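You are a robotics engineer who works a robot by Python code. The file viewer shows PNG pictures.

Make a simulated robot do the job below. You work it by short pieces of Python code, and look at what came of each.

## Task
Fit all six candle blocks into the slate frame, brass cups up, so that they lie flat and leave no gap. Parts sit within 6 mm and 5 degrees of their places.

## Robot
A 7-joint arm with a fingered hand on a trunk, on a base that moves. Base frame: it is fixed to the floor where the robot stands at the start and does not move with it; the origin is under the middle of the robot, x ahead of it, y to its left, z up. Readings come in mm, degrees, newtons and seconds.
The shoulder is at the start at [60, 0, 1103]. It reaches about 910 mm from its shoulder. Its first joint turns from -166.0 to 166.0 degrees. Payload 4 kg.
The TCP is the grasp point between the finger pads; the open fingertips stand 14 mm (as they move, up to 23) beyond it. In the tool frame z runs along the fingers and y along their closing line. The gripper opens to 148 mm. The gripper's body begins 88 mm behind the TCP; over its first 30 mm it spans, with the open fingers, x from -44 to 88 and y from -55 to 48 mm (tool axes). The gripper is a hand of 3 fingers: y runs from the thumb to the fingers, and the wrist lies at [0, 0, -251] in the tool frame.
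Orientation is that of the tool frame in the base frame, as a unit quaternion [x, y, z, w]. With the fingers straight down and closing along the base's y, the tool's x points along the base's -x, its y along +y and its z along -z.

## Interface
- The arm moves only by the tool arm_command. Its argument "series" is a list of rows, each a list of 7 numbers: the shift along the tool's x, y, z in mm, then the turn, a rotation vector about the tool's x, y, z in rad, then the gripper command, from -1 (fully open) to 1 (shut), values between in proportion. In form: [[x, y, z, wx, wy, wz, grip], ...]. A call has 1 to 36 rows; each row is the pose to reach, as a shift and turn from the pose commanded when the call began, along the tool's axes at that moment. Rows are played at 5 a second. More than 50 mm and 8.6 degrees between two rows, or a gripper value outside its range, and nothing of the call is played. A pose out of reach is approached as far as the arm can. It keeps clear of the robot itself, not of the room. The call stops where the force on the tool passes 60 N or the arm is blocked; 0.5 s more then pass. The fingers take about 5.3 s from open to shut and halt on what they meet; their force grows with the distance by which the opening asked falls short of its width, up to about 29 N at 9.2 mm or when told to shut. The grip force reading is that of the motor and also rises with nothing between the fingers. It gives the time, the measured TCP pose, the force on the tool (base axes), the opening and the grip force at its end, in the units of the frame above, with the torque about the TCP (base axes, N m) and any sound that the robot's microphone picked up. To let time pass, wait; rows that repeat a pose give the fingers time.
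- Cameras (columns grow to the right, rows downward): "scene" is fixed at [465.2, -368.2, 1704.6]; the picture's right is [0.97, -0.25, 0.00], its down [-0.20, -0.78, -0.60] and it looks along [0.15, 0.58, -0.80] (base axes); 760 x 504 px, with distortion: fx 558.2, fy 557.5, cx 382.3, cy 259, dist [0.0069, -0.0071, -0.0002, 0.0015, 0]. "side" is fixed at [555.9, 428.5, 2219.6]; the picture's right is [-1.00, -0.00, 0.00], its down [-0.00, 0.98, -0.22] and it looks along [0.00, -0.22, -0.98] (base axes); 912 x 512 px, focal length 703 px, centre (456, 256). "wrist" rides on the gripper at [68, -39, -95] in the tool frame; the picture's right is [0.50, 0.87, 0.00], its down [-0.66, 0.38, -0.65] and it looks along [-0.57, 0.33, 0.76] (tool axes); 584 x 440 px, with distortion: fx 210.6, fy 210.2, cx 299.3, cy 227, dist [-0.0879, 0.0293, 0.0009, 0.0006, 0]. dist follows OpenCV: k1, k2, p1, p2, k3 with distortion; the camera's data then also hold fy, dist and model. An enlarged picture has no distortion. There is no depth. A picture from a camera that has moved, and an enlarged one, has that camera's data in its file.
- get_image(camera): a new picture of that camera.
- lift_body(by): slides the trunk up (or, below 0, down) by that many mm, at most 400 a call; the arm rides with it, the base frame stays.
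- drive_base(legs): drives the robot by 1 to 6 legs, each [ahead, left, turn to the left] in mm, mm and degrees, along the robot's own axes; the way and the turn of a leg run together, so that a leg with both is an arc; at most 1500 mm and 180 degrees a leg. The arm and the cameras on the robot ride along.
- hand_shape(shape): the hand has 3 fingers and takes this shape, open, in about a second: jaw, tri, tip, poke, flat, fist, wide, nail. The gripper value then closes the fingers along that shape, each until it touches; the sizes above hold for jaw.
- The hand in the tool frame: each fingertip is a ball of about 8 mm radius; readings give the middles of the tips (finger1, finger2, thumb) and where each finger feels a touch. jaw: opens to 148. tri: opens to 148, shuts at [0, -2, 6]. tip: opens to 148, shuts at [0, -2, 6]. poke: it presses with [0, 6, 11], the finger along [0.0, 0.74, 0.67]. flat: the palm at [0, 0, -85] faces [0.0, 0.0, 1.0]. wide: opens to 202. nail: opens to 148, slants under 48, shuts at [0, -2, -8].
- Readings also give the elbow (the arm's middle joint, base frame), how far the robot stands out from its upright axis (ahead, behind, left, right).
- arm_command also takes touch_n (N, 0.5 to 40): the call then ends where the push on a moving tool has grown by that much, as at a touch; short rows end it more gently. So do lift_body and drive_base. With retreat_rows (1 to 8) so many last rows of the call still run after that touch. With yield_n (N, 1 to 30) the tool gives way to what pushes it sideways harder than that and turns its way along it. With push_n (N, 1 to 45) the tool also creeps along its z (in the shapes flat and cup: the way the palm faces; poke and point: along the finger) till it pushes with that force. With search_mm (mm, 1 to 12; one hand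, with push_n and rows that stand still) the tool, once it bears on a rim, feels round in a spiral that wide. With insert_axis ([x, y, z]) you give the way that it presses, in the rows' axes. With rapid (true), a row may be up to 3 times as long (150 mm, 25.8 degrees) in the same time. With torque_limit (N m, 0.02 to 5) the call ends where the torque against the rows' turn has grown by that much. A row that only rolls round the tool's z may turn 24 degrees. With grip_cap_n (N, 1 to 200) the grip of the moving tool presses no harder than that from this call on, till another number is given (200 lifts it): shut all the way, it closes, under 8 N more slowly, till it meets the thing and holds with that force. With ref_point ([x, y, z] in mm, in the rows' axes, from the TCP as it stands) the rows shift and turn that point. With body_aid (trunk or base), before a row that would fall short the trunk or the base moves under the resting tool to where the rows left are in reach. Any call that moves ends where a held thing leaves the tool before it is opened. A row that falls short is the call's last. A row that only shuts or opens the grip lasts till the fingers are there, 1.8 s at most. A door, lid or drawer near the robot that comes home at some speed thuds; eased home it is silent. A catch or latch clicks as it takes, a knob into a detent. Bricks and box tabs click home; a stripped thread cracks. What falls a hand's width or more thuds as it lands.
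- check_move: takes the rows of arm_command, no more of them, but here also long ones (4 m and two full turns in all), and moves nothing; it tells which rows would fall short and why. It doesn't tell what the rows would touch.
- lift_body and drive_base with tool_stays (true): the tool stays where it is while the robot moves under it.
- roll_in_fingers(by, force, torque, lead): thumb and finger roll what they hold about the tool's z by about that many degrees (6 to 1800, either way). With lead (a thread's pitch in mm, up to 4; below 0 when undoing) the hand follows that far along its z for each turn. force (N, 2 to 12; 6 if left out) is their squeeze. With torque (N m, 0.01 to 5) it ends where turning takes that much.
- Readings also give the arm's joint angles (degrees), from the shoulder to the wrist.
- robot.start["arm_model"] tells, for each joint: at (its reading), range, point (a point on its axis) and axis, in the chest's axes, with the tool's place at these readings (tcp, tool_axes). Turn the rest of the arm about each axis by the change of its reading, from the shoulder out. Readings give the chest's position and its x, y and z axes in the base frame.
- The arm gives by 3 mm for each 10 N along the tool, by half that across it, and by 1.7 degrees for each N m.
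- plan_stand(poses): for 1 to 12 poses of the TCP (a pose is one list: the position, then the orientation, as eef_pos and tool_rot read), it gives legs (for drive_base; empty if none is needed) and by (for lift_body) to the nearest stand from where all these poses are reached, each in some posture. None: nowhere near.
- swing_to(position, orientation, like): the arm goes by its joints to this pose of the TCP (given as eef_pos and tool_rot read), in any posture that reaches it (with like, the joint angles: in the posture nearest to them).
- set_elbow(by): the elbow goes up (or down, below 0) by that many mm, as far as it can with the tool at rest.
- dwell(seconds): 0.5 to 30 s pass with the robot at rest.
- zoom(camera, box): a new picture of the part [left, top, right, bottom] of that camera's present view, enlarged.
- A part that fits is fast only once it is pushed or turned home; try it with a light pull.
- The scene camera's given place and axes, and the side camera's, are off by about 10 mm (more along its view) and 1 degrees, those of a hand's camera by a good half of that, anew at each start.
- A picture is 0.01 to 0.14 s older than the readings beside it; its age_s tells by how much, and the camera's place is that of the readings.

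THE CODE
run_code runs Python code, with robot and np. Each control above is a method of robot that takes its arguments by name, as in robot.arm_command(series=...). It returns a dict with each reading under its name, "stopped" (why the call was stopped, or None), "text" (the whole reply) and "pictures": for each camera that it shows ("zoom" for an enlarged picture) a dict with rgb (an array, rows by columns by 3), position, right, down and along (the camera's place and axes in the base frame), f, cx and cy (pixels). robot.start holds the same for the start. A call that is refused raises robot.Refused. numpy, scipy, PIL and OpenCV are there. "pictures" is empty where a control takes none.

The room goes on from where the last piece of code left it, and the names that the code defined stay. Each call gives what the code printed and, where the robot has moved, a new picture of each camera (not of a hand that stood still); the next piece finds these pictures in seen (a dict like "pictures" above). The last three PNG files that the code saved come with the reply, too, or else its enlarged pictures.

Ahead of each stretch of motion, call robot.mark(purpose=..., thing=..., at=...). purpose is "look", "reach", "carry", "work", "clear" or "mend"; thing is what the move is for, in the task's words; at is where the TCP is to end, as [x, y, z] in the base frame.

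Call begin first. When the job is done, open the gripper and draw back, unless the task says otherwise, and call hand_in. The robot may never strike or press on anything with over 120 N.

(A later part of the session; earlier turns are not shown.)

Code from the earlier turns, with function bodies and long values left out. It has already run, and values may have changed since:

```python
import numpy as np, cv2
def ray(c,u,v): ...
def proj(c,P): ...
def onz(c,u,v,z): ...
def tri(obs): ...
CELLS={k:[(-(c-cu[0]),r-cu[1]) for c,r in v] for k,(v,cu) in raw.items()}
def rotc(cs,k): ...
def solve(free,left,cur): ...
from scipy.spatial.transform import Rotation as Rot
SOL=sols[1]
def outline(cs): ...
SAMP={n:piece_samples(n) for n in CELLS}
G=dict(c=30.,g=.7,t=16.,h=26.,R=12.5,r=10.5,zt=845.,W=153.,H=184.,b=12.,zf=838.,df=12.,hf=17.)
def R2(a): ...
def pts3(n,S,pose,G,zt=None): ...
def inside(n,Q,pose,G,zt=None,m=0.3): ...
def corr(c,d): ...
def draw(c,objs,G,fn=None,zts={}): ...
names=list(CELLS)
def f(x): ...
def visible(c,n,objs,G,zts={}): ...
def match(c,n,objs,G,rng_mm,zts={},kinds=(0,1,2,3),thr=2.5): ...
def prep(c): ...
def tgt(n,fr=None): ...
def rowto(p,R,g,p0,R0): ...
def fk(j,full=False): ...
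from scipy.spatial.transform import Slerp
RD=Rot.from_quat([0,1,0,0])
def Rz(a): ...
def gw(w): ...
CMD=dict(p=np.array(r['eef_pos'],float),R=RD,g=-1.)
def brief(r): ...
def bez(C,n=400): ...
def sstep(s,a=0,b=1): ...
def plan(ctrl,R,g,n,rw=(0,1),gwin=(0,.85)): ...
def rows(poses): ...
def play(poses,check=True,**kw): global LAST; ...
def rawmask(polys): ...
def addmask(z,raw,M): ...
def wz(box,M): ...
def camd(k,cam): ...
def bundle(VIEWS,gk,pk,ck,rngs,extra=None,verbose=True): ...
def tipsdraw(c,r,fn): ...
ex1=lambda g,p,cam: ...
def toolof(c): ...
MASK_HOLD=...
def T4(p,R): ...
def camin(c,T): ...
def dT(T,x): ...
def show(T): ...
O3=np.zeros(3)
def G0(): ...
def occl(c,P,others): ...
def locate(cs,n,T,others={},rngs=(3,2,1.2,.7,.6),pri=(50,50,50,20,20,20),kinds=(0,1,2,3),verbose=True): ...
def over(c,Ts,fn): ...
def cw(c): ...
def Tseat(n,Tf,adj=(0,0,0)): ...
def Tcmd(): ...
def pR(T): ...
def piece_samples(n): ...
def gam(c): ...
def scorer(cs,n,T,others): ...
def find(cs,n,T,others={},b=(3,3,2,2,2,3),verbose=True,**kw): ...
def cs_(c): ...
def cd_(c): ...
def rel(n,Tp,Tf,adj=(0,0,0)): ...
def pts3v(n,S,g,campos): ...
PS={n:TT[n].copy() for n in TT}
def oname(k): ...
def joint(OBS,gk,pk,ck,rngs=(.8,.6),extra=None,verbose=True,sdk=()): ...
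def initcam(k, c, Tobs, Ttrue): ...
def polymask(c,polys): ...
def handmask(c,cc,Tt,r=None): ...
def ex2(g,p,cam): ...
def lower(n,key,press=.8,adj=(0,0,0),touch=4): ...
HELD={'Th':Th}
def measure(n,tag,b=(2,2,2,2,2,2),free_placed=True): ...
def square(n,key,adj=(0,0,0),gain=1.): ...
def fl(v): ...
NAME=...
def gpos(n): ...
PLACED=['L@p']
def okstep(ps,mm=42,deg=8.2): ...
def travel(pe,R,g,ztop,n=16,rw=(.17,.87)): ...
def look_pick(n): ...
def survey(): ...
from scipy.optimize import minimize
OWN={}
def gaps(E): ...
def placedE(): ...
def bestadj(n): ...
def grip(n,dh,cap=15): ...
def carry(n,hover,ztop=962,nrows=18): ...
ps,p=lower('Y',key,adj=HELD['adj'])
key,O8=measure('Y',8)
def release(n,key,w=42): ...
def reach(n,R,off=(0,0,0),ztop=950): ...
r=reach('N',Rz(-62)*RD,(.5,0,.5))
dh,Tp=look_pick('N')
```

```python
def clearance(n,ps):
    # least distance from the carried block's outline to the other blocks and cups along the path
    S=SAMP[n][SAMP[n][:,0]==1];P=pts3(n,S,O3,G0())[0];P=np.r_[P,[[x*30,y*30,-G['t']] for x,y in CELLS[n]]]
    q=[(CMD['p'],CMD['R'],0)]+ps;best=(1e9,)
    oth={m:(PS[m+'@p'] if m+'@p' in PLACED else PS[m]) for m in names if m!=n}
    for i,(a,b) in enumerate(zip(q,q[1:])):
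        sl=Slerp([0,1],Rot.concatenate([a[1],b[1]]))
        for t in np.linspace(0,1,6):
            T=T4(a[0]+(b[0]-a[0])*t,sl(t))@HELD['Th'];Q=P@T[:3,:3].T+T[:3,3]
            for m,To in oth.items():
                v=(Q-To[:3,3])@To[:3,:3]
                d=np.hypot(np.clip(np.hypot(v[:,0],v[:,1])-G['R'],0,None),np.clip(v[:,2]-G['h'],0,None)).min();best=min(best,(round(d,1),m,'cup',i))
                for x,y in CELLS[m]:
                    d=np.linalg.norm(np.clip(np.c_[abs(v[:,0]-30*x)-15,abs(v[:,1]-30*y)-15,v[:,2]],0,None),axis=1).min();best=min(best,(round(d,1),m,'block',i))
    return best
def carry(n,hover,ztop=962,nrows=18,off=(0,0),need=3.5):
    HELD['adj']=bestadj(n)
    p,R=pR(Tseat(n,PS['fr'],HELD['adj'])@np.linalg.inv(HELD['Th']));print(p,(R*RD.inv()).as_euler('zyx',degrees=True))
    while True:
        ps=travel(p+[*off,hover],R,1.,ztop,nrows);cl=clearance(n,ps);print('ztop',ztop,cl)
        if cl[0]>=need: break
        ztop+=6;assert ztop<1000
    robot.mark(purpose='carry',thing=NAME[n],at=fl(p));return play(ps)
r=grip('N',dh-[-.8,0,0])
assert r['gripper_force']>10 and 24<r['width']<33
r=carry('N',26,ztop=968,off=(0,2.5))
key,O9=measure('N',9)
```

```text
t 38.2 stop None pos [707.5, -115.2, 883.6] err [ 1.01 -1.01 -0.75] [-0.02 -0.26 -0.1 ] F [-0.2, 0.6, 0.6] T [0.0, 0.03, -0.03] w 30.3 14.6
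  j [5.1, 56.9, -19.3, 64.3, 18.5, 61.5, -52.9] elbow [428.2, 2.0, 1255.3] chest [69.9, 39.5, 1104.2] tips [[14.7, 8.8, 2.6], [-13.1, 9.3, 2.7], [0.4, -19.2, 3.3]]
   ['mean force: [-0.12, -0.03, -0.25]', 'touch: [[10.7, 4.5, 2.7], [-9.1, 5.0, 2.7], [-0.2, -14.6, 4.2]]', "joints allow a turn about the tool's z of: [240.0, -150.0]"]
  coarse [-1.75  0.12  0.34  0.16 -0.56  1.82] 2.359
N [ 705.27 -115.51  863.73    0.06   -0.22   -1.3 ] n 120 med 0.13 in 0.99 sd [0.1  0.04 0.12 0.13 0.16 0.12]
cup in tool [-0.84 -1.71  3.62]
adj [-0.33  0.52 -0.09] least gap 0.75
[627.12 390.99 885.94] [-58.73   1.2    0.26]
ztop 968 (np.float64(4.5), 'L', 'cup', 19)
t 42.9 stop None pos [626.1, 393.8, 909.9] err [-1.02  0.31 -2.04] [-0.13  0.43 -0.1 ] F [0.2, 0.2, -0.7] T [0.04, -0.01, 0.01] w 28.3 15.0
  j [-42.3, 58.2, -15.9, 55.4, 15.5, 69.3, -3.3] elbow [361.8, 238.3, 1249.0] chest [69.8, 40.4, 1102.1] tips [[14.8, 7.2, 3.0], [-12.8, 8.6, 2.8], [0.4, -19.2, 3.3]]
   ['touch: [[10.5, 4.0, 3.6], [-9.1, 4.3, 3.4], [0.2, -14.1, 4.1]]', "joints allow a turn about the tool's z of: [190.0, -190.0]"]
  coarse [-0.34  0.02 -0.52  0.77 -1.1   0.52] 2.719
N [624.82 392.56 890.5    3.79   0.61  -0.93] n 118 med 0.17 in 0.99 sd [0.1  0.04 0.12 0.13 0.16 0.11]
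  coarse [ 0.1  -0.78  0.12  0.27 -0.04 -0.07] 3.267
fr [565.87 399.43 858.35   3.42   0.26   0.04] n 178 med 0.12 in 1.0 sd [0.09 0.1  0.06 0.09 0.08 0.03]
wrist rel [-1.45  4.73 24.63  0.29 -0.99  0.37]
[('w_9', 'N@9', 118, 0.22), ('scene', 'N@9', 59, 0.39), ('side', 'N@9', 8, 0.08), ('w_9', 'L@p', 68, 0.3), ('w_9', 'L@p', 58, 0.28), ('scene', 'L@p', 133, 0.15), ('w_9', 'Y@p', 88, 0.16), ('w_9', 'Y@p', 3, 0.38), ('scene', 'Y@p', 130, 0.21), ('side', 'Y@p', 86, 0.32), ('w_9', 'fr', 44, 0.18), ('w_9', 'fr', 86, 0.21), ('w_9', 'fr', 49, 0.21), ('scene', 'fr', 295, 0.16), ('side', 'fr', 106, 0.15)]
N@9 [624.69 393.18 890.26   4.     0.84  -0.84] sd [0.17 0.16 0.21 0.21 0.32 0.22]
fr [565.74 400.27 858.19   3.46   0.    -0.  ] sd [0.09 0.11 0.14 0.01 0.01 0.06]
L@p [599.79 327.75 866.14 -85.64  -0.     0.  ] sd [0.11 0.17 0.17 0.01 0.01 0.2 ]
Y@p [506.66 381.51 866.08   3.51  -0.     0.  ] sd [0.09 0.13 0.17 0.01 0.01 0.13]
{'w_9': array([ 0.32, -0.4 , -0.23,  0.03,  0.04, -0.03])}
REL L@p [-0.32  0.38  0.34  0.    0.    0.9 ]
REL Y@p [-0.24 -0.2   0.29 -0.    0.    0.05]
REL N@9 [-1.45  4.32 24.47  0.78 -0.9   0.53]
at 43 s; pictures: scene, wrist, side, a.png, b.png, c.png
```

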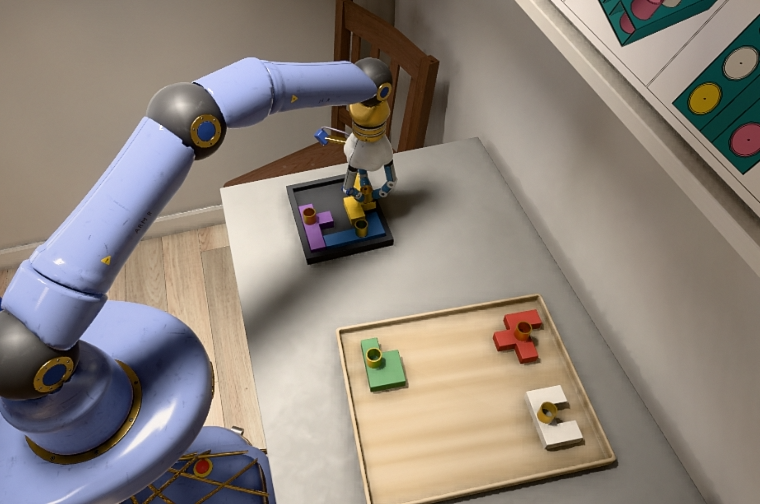

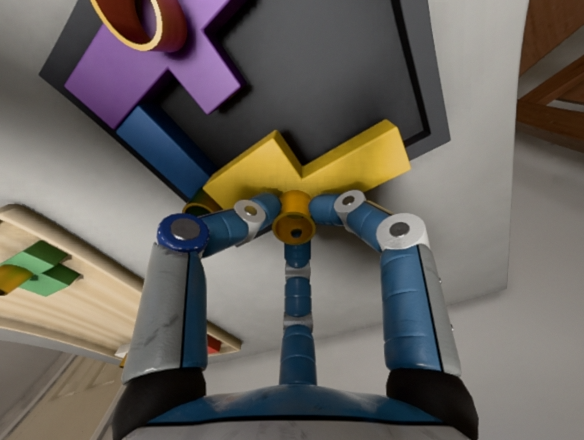

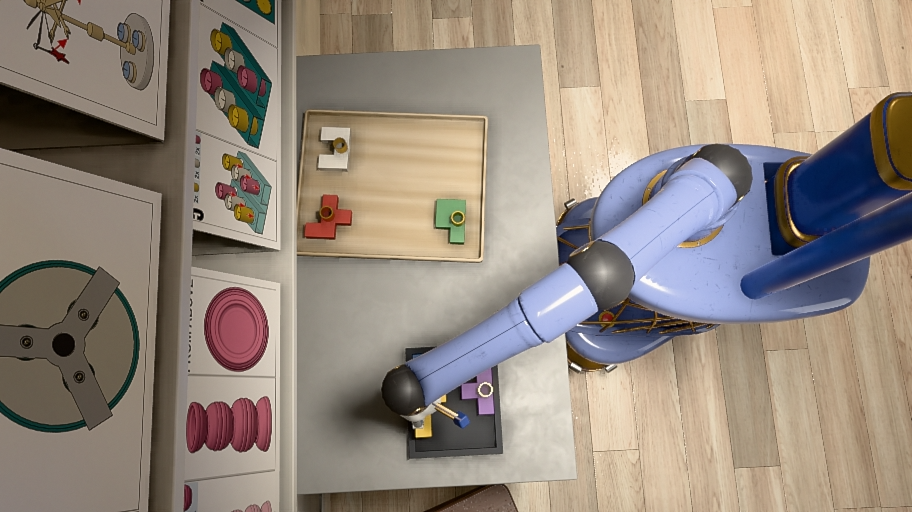

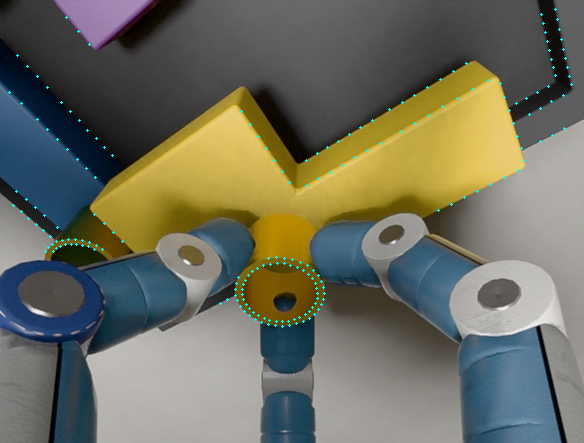

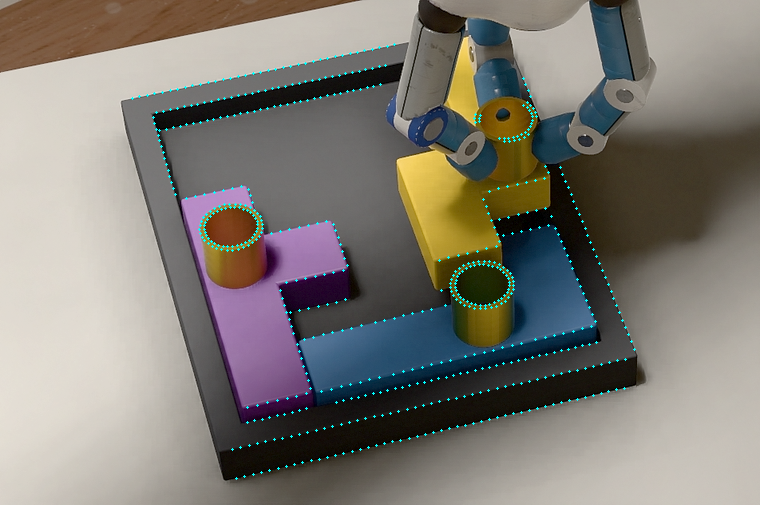

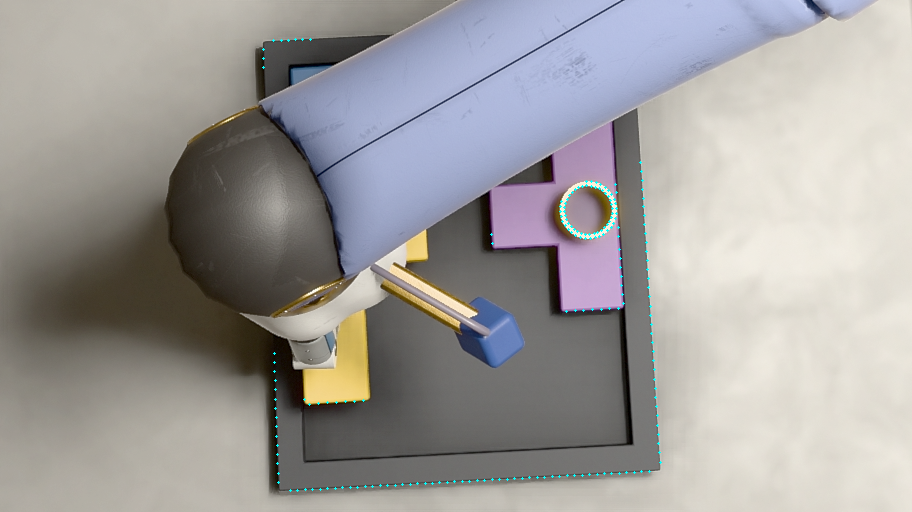

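```python
def lower(n,key,press=.8,adj=(0,0,0)):
    Tg=Tseat(n,PS['fr'],adj)@np.linalg.inv(PS[key])@Tcmd();p,R=pR(Tg);p[2]-=press
    p0=CMD['p'].copy();dz=p0[2]-p[2];sl=Slerp([0,1],Rot.concatenate([CMD['R'],R]));N=int(np.ceil(dz/3.))+1;ps=[]
    for t in np.arange(1,N+1)/N:
        a=float(sstep(t,0,2./N));q=p0+(p-p0)*a;q[2]=p0[2]-dz*sstep(t);ps.append((q,sl(a),1.))
    print('goal',p,'from',p0)
    return ps,p
ps,p=lower('N',key,adj=np.array([-.33,.65,-.05]))
robot.mark(purpose='carry',thing=NAME['N'],at=fl(p))
r=play(ps,touch_n=4)
key,O10=measure('N',10)
```

```text
goal [628.79 390.17 886.63] from [627.12 393.49 911.94]
t 45.1 stop None pos [629.3, 391.4, 886.3] err [ 0.51  1.23 -0.33] [0.11 0.18 0.24] F [1.0, 0.1, 0.9] T [0.0, 0.0, -0.01] w 28.3 14.9
  j [-41.7, 60.8, -15.6, 54.6, 15.5, 68.3, -3.3] elbow [367.5, 240.5, 1235.7] chest [69.7, 40.4, 1102.2] tips [[14.8, 7.2, 3.0], [-13.9, 6.3, 3.4], [-0.1, -19.8, 3.9]]
   ['touch: [[10.9, 3.5, 4.1], [-8.7, 4.3, 3.3], [0.0, -13.9, 3.6]]', "joints allow a turn about the tool's z of: [190.0, -190.0]"]
  coarse [-0.06 -0.18  0.26 -0.25 -0.02 -0.21] 2.706
N [626.5  388.23 866.24   3.2   -0.2   -0.1 ] n 114 med 0.14 in 1.0 sd [0.09 0.04 0.12 0.12 0.16 0.11]
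  coarse [-0.21 -0.84 -0.01  0.16  0.17 -0.05] 3.263
fr [565.5  399.38 858.23   3.41   0.2    0.19] n 203 med 0.14 in 1.0 sd [0.08 0.1  0.05 0.08 0.07 0.02]
wrist rel [ 0.34  0.24  0.65 -0.42 -0.27 -0.22]
[('w_10', 'N@10', 114, 0.17), ('scene', 'N@10', 43, 0.28), ('side', 'N@10', 8, 0.19), ('w_10', 'L@p', 50, 0.43), ('w_10', 'L@p', 49, 0.3), ('scene', 'L@p', 131, 0.28), ('w_10', 'Y@p', 76, 0.24), ('scene', 'Y@p', 131, 0.21), ('side', 'Y@p', 94, 0.32), ('w_10', 'fr', 37, 0.22), ('w_10', 'fr', 95, 0.21), ('w_10', 'fr', 75, 0.19), ('scene', 'fr', 306, 0.15), ('side', 'fr', 107, 0.16)]
N@10 [626.62 388.91 866.16   3.25   0.03   0.08] sd [0.17 0.15 0.22 0.22 0.34 0.26]
fr [565.72 400.28 858.15   3.45  -0.    -0.  ] sd [0.09 0.11 0.14 0.01 0.01 0.06]
L@p [599.74 327.5  866.02 -85.87   0.     0.  ] sd [0.12 0.18 0.17 0.01 0.01 0.22]
Y@p [506.68 381.48 866.1    3.49  -0.     0.  ] sd [0.09 0.13 0.16 0.01 0.01 0.12]
{'w_10': array([ 0.38, -0.27, -0.21, -0.05,  0.11,  0.01])}
REL L@p [-0.36  0.14  0.26  0.    0.    0.68]
REL Y@p [-0.2  -0.25  0.34 -0.    0.    0.03]
REL N@10 [ 0.24 -0.05  0.41  0.04  0.08 -0.2 ]
at 45 s; pictures: scene, wrist, side, a.png, b.png, c.png
```

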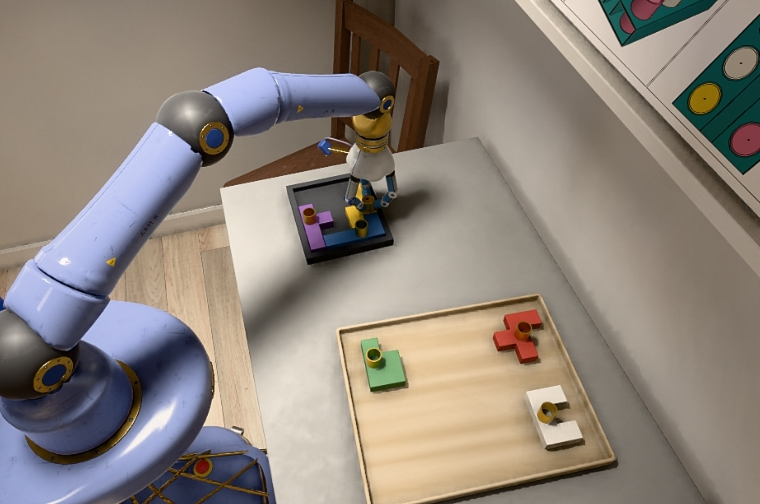

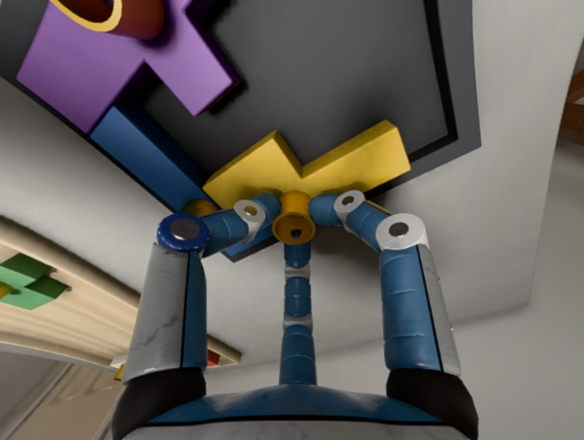

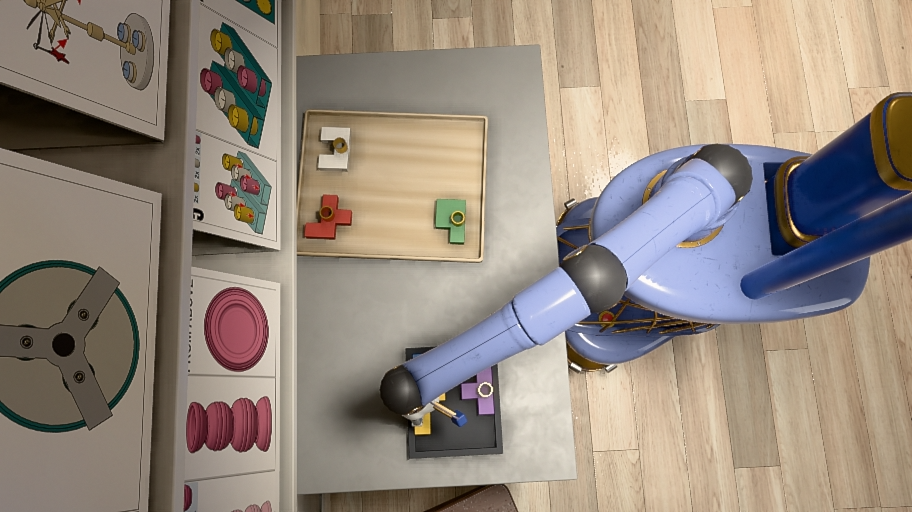

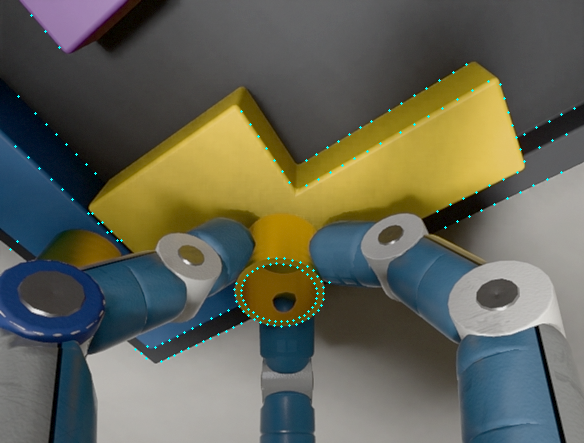

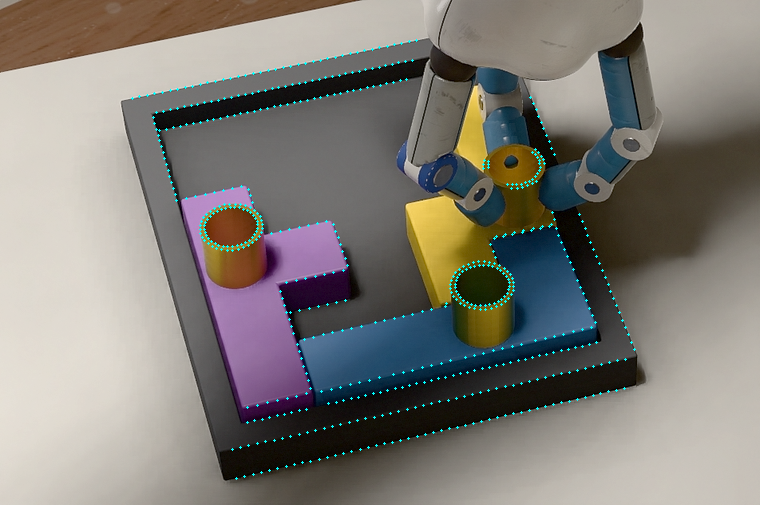

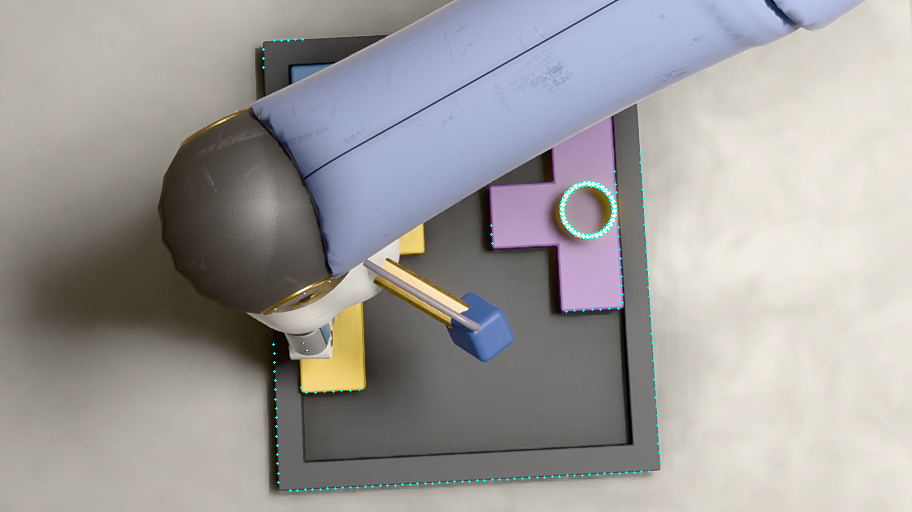

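```python
release('N',key)
def lean(az,a): return Rot.from_rotvec(np.radians(-a)*np.array([-np.sin(np.radians(az)),np.cos(np.radians(az)),0]))
RF=lean(0,9.5)*Rz(-62)*RD
r=reach('F',RF,(-.7,-.5,1.))
dh,Tp=look_pick('F');survey();
```

```text
t 46.5 stop None pos [629.2, 391.4, 885.9] err [ 0.41  1.23 -0.73] [0.11 0.18 0.24] F [-0.3, -0.4, 0.7] T [-0.04, -0.01, 0.0] w 41.1 0.0
  j [-41.7, 60.9, -15.6, 54.6, 15.5, 68.3, -3.3] elbow [367.5, 240.5, 1235.7] chest [69.7, 40.4, 1102.1] tips [[24.0, 14.5, 6.1], [-23.8, 14.3, 6.2], [-0.3, -29.2, 5.8]]
   ['mean force: [0.07, -0.15, 0.66]', "joints allow a turn about the tool's z of: [190.0, -190.0]"]
t 50.2 stop None pos [818.4, 41.4, 884.3] err [ 0.42 -0.47 -0.55] [ 0.17  0.17 -0.23] F [-0.1, 0.9, 0.0] T [0.0, 0.04, 0.01] w 41.8 0.0
  j [-5.1, 69.6, -15.9, 37.7, 16.6, 64.7, -33.1] elbow [455.4, 60.9, 1188.4] chest [69.8, 40.1, 1104.2] tips [[24.5, 14.2, 6.9], [-24.7, 13.6, 6.2], [-0.3, -29.2, 5.8]]
   ["joints allow a turn about the tool's z of: [210.0, -150.0]"]
  coarse [ 0.53 -1.54 -0.6   0.26 -0.06 -0.05] 2.686
F [819.24  40.76 862.7   -1.94   0.17   0.  ] n 109 med 0.17 in 1.0 sd [0.07 0.06 0.11 0.13 0.12 0.11]
cup in tool [-0.8   0.31  5.32]
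[('side', 'L@p', 117, 0.27), ('side', 'Y@p', 125, 0.27), ('scene', 'N@p', 32, 0.24), ('side', 'N@p', 114, 0.22), ('scene', 'fr', 175, 0.05), ('side', 'fr', 195, 0.2)]
fr [565.69 400.22 858.15   3.46  -0.    -0.  ] sd [0.06 0.06 0.07 0.01 0.01 0.04]
L@p [599.76 327.28 865.74 -86.3    0.     0.  ] sd [0.1  0.1  0.31 0.01 0.01 0.19]
Y@p [506.67 381.51 865.75   3.6    0.     0.  ] sd [0.1  0.1  0.31 0.01 0.01 0.19]
N@p [626.71 388.79 866.06   3.22   0.     0.  ] sd [0.1  0.09 0.19 0.01 0.01 0.16]
{}
REL L@p [-0.33 -0.04 -0.01  0.    0.    0.25]
REL Y@p [-0.18 -0.15 -0.    0.    0.    0.14]
REL N@p [ 0.35 -0.13  0.31  0.    0.   -0.23]
at 50 s; pictures: scene, wrist, side, a.png, c.png
```

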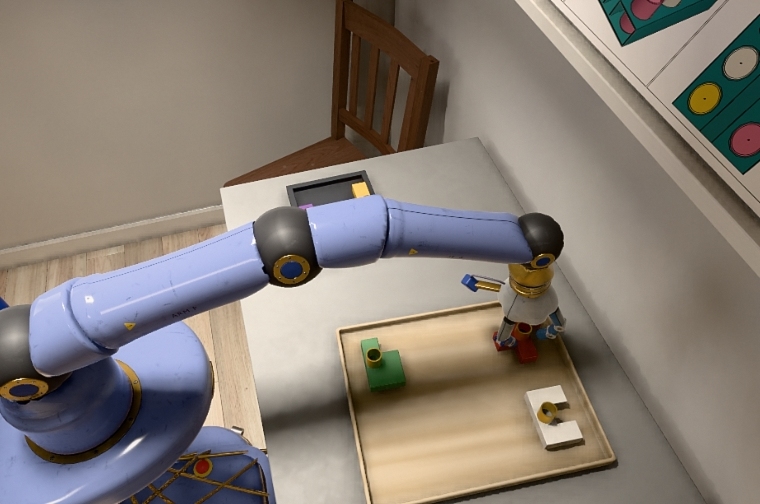

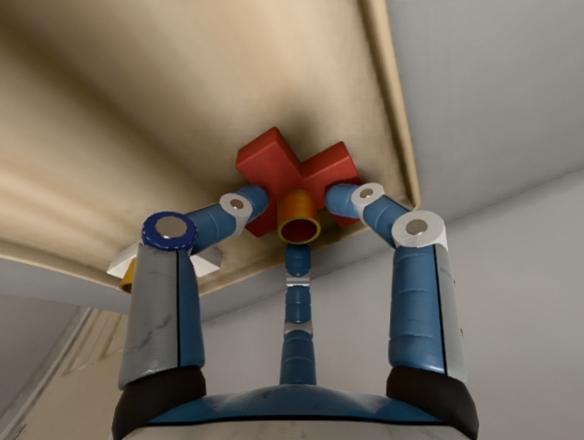

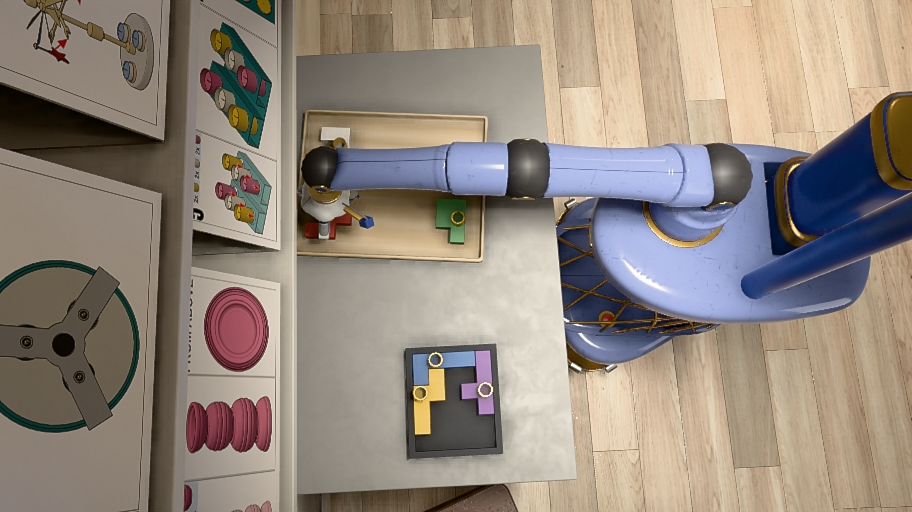

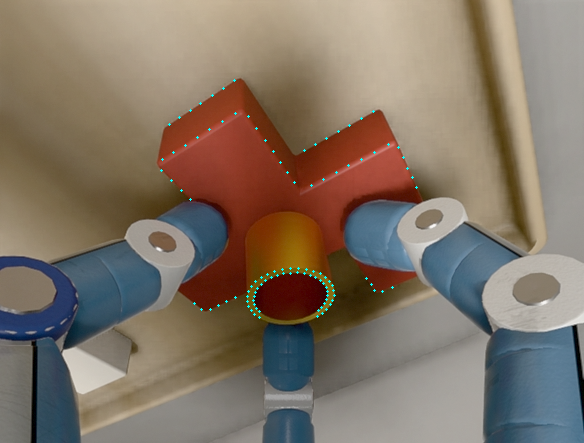

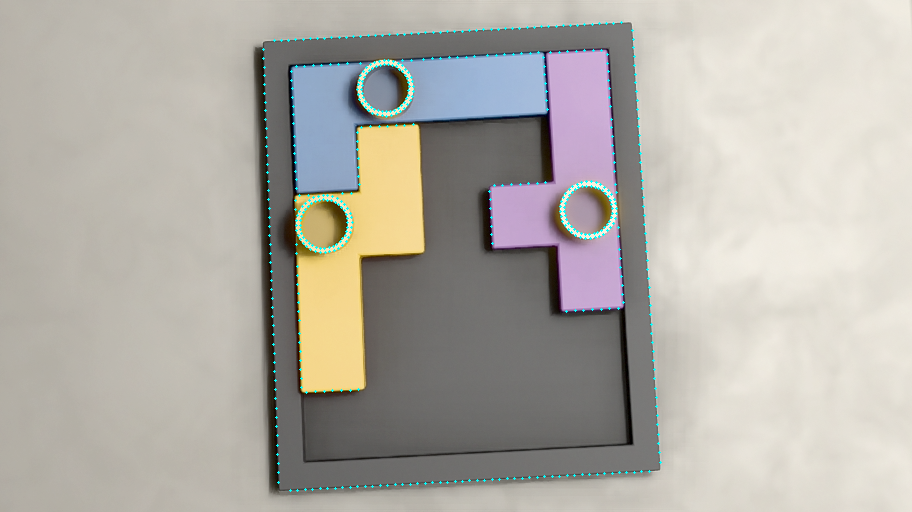

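```python
def grip(n,dh,cap=15,b=(3,3,2,5,5,5)):
    p=CMD['p']+CMD['R'].apply(dh)*[1,1,0];R=CMD['R']
    robot.mark(purpose='reach',thing=NAME[n],at=fl(p))
    r=play([(p,R,gw(37)),(p,R,gw(32)),(p,R,1.)],grip_cap_n=cap)
    W=wz([165,95,435,298],MASK_HOLD);Tt=T4(*toolof(W));Tq=find([cw(W)],n,Tp,b=b);HELD['Th']=np.linalg.inv(Tt)@Tq
    print('cup in tool',(HELD['Th']@[0,0,16.5,1])[:3]);over(cw(W),{n:Tq},'a.png');HELD['tilt']=np.degrees(np.arccos(Tq[2,2]));return r
r=grip('F',np.zeros(3))
assert r['gripper_force']>10 and 24<r['width']<33 and HELD['tilt']<3
r=carry('F',30,ztop=972,need=9)
key,O11=measure('F',11,b=(3,3,3,6,6,5))
```

```text
t 51.8 stop None pos [818.2, 41.8, 884.2] err [ 0.22 -0.07 -0.65] [ 0.17  0.17 -0.23] F [0.1, 0.4, 0.4] T [0.01, 0.0, 0.01] w 28.4 14.7
  j [-5.1, 69.6, -15.9, 37.9, 16.6, 64.6, -33.1] elbow [455.4, 60.9, 1188.4] chest [69.8, 40.2, 1104.1] tips [[15.4, 8.5, 3.1], [-15.3, 8.5, 3.8], [-0.1, -19.2, 4.7]]
   ['mean force: [-0.03, -0.09, 0.23]', 'touch: [[10.7, 5.0, 2.9], [-10.8, 4.5, 3.2], [-1.4, -15.2, 5.1]]', "joints allow a turn about the tool's z of: [210.0, -150.0]"]
  coarse [-0.68 -1.08  1.15  0.06 -1.68  0.7 ] 2.695
F [818.58  39.69 863.79  -1.26   0.32  -1.53] n 125 med 0.19 in 1.0 sd [0.07 0.07 0.09 0.17 0.12 0.14]
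cup in tool [-1.81 -1.03  4.02]
adj [ 0.16 -0.04  0.07] least gap 1.26
[592.38 448.87 886.24] [-57.44  -7.78   0.42]
ztop 972 (np.float64(10.9), 'N', 'block', 19)
t 56.3 stop None pos [591.6, 449.4, 916.1] err [-0.78  0.53 -0.14] [-0.09  0.28 -0.03] F [0.5, -0.9, -0.9] T [-0.02, -0.02, 0.02] w 27.5 15.1
  j [-53.2, 53.2, -18.5, 65.4, 11.9, 57.4, 4.1] elbow [316.6, 267.6, 1275.5] chest [69.8, 39.6, 1101.6] tips [[15.4, 8.5, 3.1], [-14.6, 7.1, 3.8], [-0.1, -19.2, 4.7]]
   ['touch: [[10.8, 4.3, 2.8], [-11.2, 4.5, 2.3], [-0.9, -13.3, 5.2]]', "joints allow a turn about the tool's z of: [190.0, -200.0]"]
  coarse [-0.2   0.06  0.07  0.81 -1.8   0.11] 2.762
F [591.33 447.49 895.18   3.36   0.56  -1.53] n 119 med 0.17 in 0.99 sd [0.08 0.11 0.1  0.22 0.12 0.17]
  coarse [ 0.04  0.37 -0.4   0.1   0.19 -0.06] 3.044
fr [565.69 400.57 857.7    3.44   0.09   0.16] n 190 med 0.13 in 1.0 sd [0.04 0.03 0.11 0.07 0.09 0.02]
wrist rel [-1.63  0.46 29.89  0.37 -1.71 -0.09]
[('w_11', 'F@11', 120, 0.2), ('scene', 'F@11', 76, 0.22), ('side', 'F@11', 12, 0.85), ('w_11', 'L@p', 33, 0.51), ('w_11', 'L@p', 40, 0.21), ('scene', 'L@p', 133, 0.12), ('side', 'L@p', 117, 0.25), ('w_11', 'Y@p', 152, 0.29), ('w_11', 'Y@p', 91, 0.26), ('scene', 'Y@p', 130, 0.16), ('side', 'Y@p', 14, 0.1), ('w_11', 'N@p', 21, 0.12), ('w_11', 'N@p', 81, 0.37), ('scene', 'N@p', 108, 0.14), ('side', 'N@p', 99, 0.27), ('w_11', 'fr', 79, 0.11), ('w_11', 'fr', 67, 0.21), ('w_11', 'fr', 54, 0.2), ('scene', 'fr', 263, 0.11), ('side', 'fr', 119, 0.22)]
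F@11 [591.41 447.09 895.61   3.33   0.28  -1.44] sd [0.14 0.18 0.2  0.3  0.22 0.24]
fr [565.75 400.25 858.31   3.46  -0.    -0.  ] sd [0.09 0.1  0.13 0.01 0.01 0.06]
L@p [599.73 327.35 866.02 -86.25   0.     0.  ] sd [0.11 0.12 0.16 0.01 0.01 0.19]
Y@p [506.62 381.55 866.08   3.47  -0.     0.  ] sd [0.09 0.14 0.15 0.01 0.01 0.11]
N@p [626.72 388.79 866.07   3.11   0.     0.  ] sd [0.11 0.13 0.17 0.01 0.01 0.2 ]
{'w_11': array([-0.15,  0.33, -0.24, -0.07, -0.01, -0.03])}
REL L@p [-0.41  0.02  0.1   0.    0.    0.29]
REL Y@p [-0.29 -0.13  0.16  0.    0.    0.02]
REL N@p [ 0.31 -0.15  0.15  0.    0.   -0.35]
REL F@11 [-1.49  0.3  29.7   0.2  -1.46 -0.13]
at 56 s; pictures: scene, wrist, side, a.png, b.png, c.png
```

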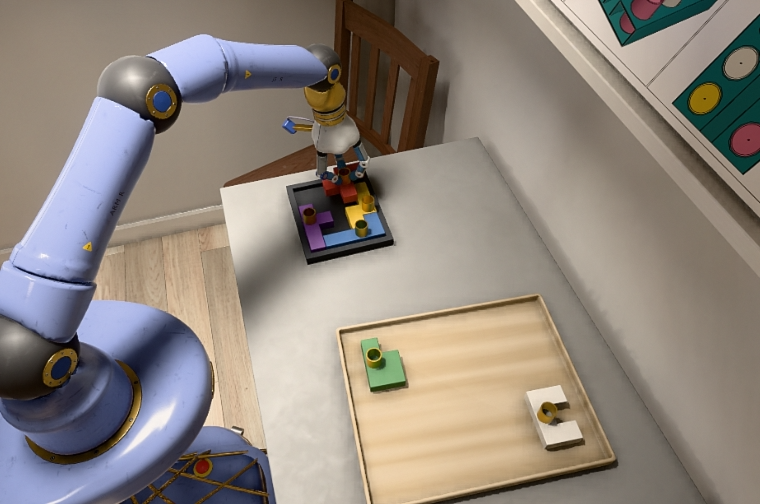

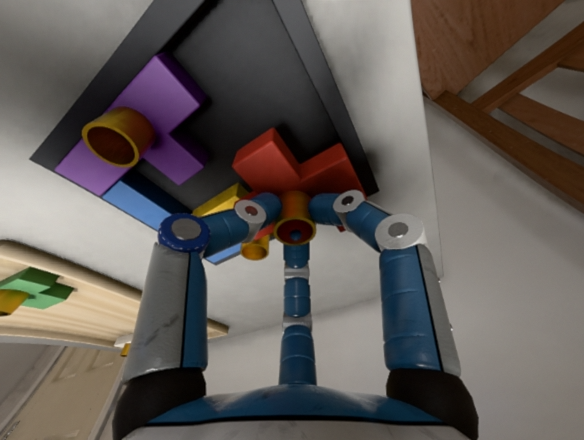

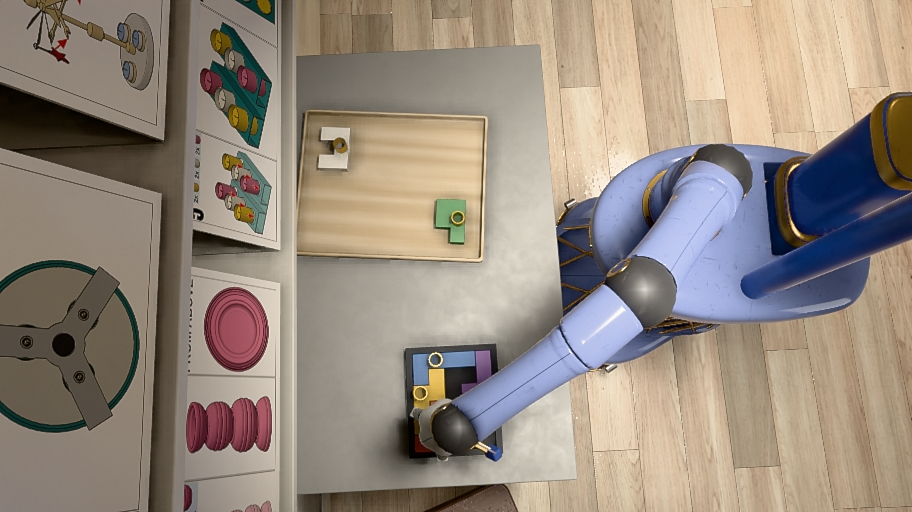

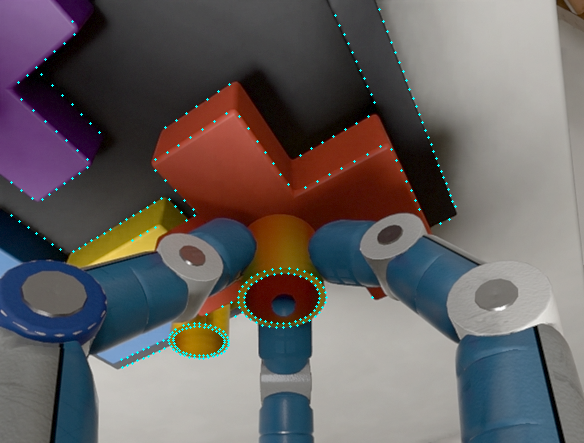

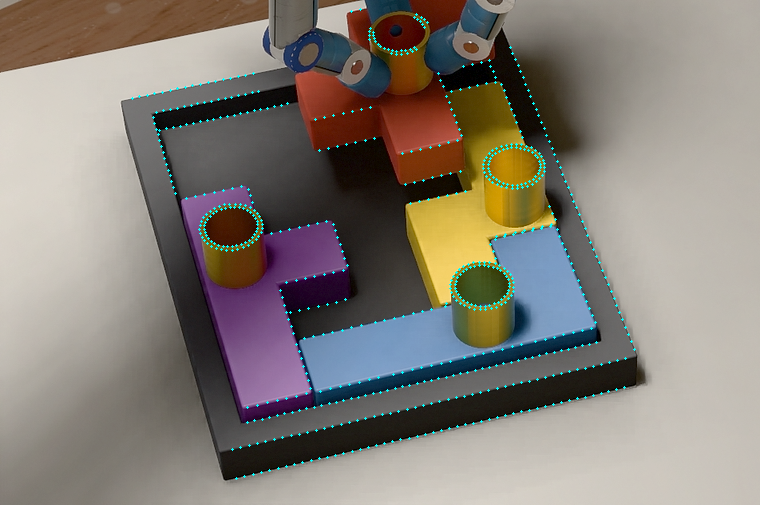

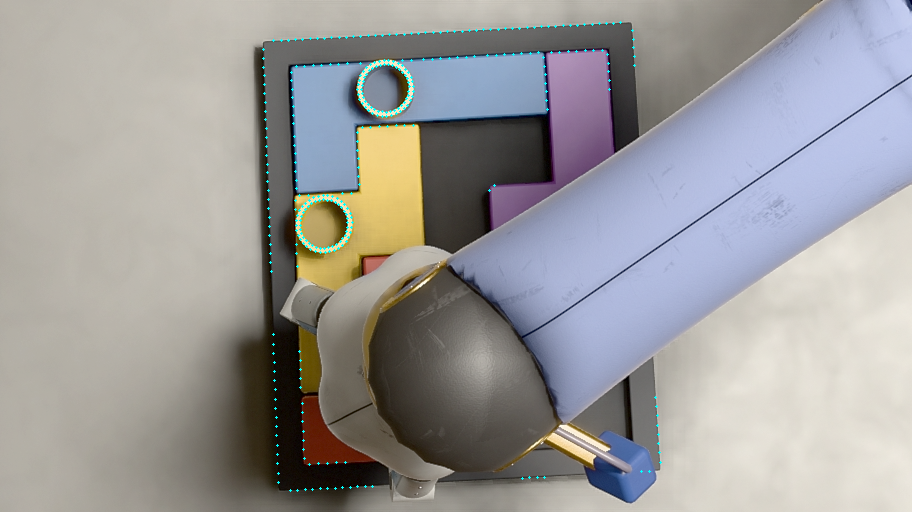

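```python
ps,p=lower('F',key,adj=np.array([.05,-.05,0]))
robot.mark(purpose='carry',thing=NAME['F'],at=fl(p))
r=play(ps,touch_n=4)
key,O12=measure('F',12,b=(2,2,2,3,3,3))
```

```text
goal [594.46 448.71 885.7 ] from [592.38 448.87 916.24]
t 58.8 stop None pos [594.7, 449.5, 886.1] err [0.24 0.79 0.4 ] [ 0.13 -0.09 -0.16] F [0.1, -1.2, 2.6] T [0.02, 0.0, 0.01] w 27.2 15.4
  j [-52.0, 56.7, -17.5, 63.8, 12.5, 56.4, 3.7] elbow [320.9, 269.2, 1258.5] chest [69.7, 39.5, 1101.7] tips [[14.7, 7.1, 4.1], [-14.6, 7.1, 3.8], [0.9, -19.1, 4.7]]
   ['touch: [[10.9, 4.6, 4.3], [-11.7, 3.9, 2.5], [-0.8, -14.5, 5.5]]', "joints allow a turn about the tool's z of: [190.0, -200.0]"]
  coarse [-0.09 -0.27 -0.07 -0.32  0.32  0.49] 2.667
F [593.68 446.94 865.98   3.89  -0.05  -0.15] n 118 med 0.2 in 1.0 sd [0.07 0.11 0.11 0.23 0.12 0.17]
  coarse [ 0.02  0.23 -0.45 -0.18  0.01 -0.02] 2.948
fr [565.84 400.43 857.99   3.42  -0.09   0.08] n 151 med 0.14 in 0.99 sd [0.06 0.02 0.12 0.08 0.09 0.03]
wrist rel [ 0.62 -0.14  0.5   0.03 -0.23  0.48]
[('w_12', 'F@12', 117, 0.23), ('scene', 'F@12', 70, 0.18), ('side', 'F@12', 9, 0.83), ('w_12', 'L@p', 19, 0.38), ('w_12', 'L@p', 33, 0.36), ('scene', 'L@p', 133, 0.11), ('side', 'L@p', 117, 0.25), ('w_12', 'Y@p', 146, 0.31), ('w_12', 'Y@p', 49, 0.3), ('scene', 'Y@p', 130, 0.16), ('side', 'Y@p', 11, 0.11), ('w_12', 'N@p', 80, 0.48), ('scene', 'N@p', 99, 0.08), ('side', 'N@p', 95, 0.28), ('w_12', 'fr', 41, 0.06), ('w_12', 'fr', 61, 0.2), ('w_12', 'fr', 47, 0.24), ('scene', 'fr', 262, 0.12), ('side', 'fr', 123, 0.18)]
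F@12 [593.57 446.76 866.2    4.09   0.06  -0.07] sd [0.15 0.15 0.19 0.27 0.23 0.24]
fr [565.77 400.22 858.35   3.44  -0.    -0.  ] sd [0.09 0.1  0.13 0.01 0.01 0.06]
L@p [599.73 327.35 866.05 -86.25   0.     0.  ] sd [0.11 0.12 0.16 0.01 0.01 0.19]
Y@p [506.6  381.55 866.12   3.5   -0.     0.  ] sd [0.09 0.14 0.14 0.01 0.01 0.11]
N@p [626.63 388.5  866.09   3.16   0.     0.  ] sd [0.12 0.14 0.17 0.01 0.01 0.26]
{'w_12': array([-0.37,  0.17, -0.2 , -0.01,  0.06,  0.03])}
REL L@p [-0.41  0.06  0.09  0.    0.    0.31]
REL Y@p [-0.31 -0.11  0.17  0.    0.    0.05]
REL N@p [ 0.19 -0.38  0.13  0.    0.   -0.28]
REL F@12 [ 0.61 -0.11  0.25  0.06 -0.07  0.65]
at 59 s; pictures: scene, wrist, side, a.png, b.png, c.png
```

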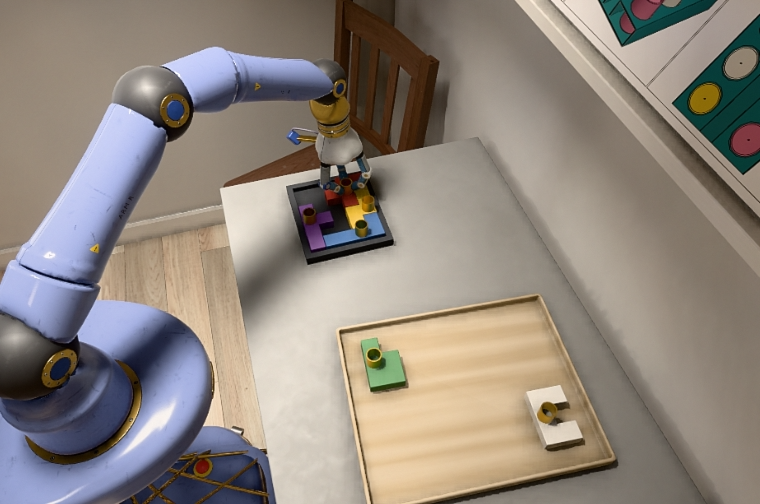

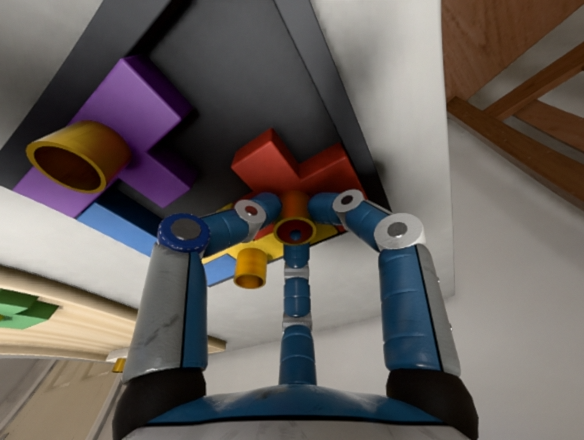

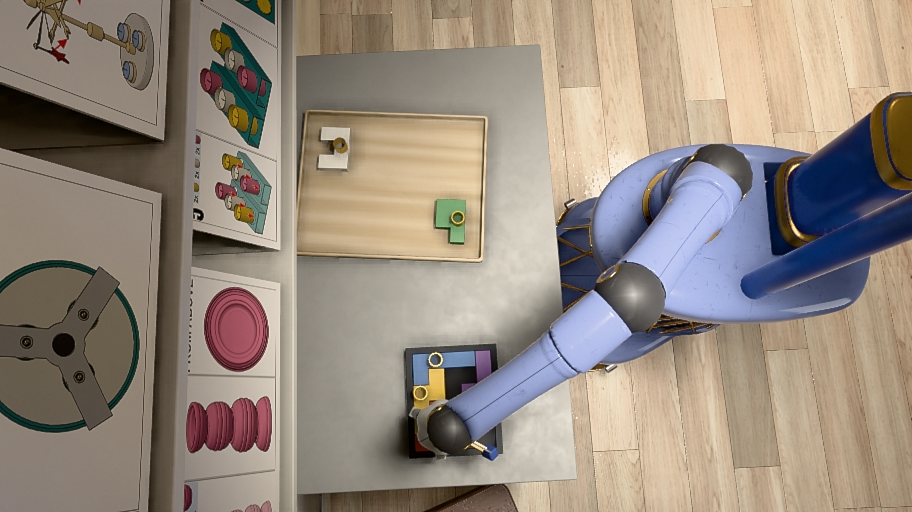

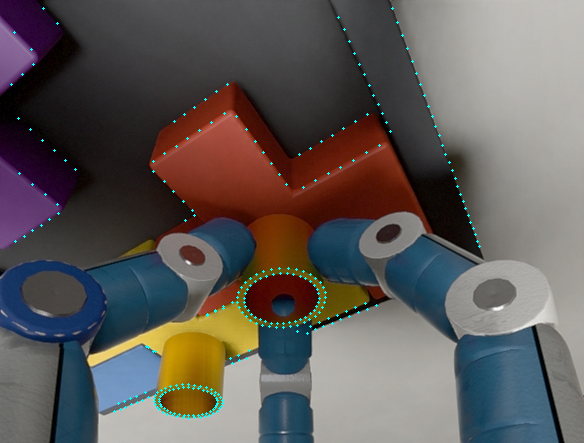

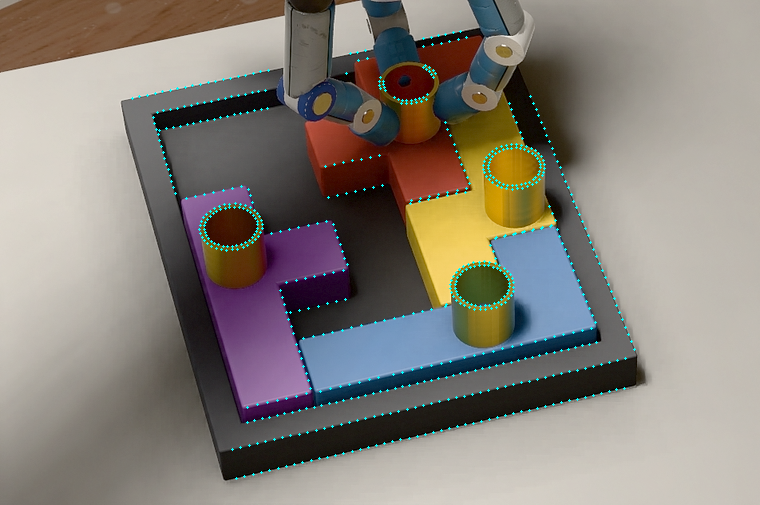

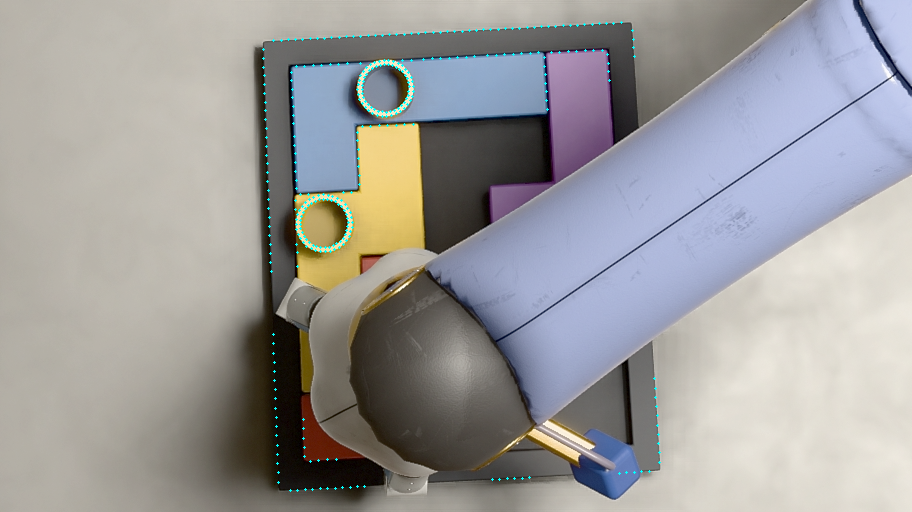

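```python
release('F',key)
RU=lean(-12,8.5)*Rz(-122)*RD
r=reach('U',RU,(-.9,-.6,.5),ztop=955)
dh,Tp=look_pick('U');survey();
```

```text
t 60.3 stop None pos [594.8, 449.7, 886.4] err [0.34 0.99 0.7 ] [ 0.13 -0.09 -0.16] F [0.7, 0.7, 2.3] T [-0.04, -0.01, -0.02] w 40.4 0.1
  j [-52.0, 56.8, -17.4, 63.7, 12.5, 56.4, 3.8] elbow [322.9, 270.1, 1256.1] chest [69.7, 39.5, 1101.7] tips [[25.7, 14.2, 5.9], [-25.1, 13.7, 5.5], [-0.1, -27.8, 6.7]]
   ['mean force: [0.29, 0.05, 1.52]', 'touch: [-, -, [5.6, -30.0, 14.4]]', "joints allow a turn about the tool's z of: [190.0, -200.0]"]
t 65.5 stop None pos [798.9, -102.9, 883.6] err [ 0.57 -0.64 -0.75] [-0.17  0.18  0.31] F [-0.4, -0.5, 0.8] T [0.03, -0.01, -0.01] w 41.9 0.1
  j [3.2, 70.5, -27.8, 38.9, 28.4, 66.4, 10.5] elbow [455.5, 2.9, 1184.5] chest [69.3, 40.4, 1103.1] tips [[25.7, 14.2, 5.9], [-24.4, 15.0, 6.1], [0.2, -29.1, 6.4]]
   ["joints allow a turn about the tool's z of: [170.0, -190.0]"]
  coarse [-1.06 -1.92  0.16 -0.01  0.28 -0.19] 2.434
U [ 798.18 -103.66  863.52   -1.95   -0.07    0.28] n 123 med 0.17 in 0.97 sd [0.04 0.07 0.1  0.1  0.1  0.08]
cup in tool [-0.46  0.67  3.37]
[('scene', 'L@p', 123, 0.12), ('side', 'L@p', 117, 0.25), ('scene', 'Y@p', 116, 0.16), ('side', 'Y@p', 125, 0.24), ('scene', 'N@p', 107, 0.15), ('side', 'N@p', 115, 0.21), ('scene', 'F@p', 137, 0.16), ('side', 'F@p', 129, 0.33), ('scene', 'fr', 210, 0.2), ('side', 'fr', 196, 0.21)]
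fr [565.72 400.19 858.33   3.5   -0.    -0.  ] sd [0.06 0.06 0.07 0.01 0.01 0.04]
L@p [599.72 327.34 866.06 -86.24   0.     0.  ] sd [0.07 0.09 0.13 0.01 0.01 0.14]
Y@p [506.65 381.56 866.07   3.6    0.     0.  ] sd [0.07 0.09 0.14 0.01 0.01 0.16]
N@p [626.58 388.48 866.15   3.44   0.     0.  ] sd [0.07 0.09 0.14 0.01 0.01 0.15]
F@p [593.67 446.65 866.15   4.31   0.    -0.  ] sd [0.07 0.09 0.13 0.01 0.01 0.19]
{}
REL L@p [-0.44  0.04  0.12  0.    0.    0.26]
REL Y@p [-0.23 -0.03  0.14  0.    0.    0.1 ]
REL N@p [ 0.17 -0.43  0.21  0.    0.   -0.05]
REL F@p [ 0.8  -0.23  0.22  0.    0.    0.81]
at 66 s; pictures: scene, wrist, side, a.png, c.png
```

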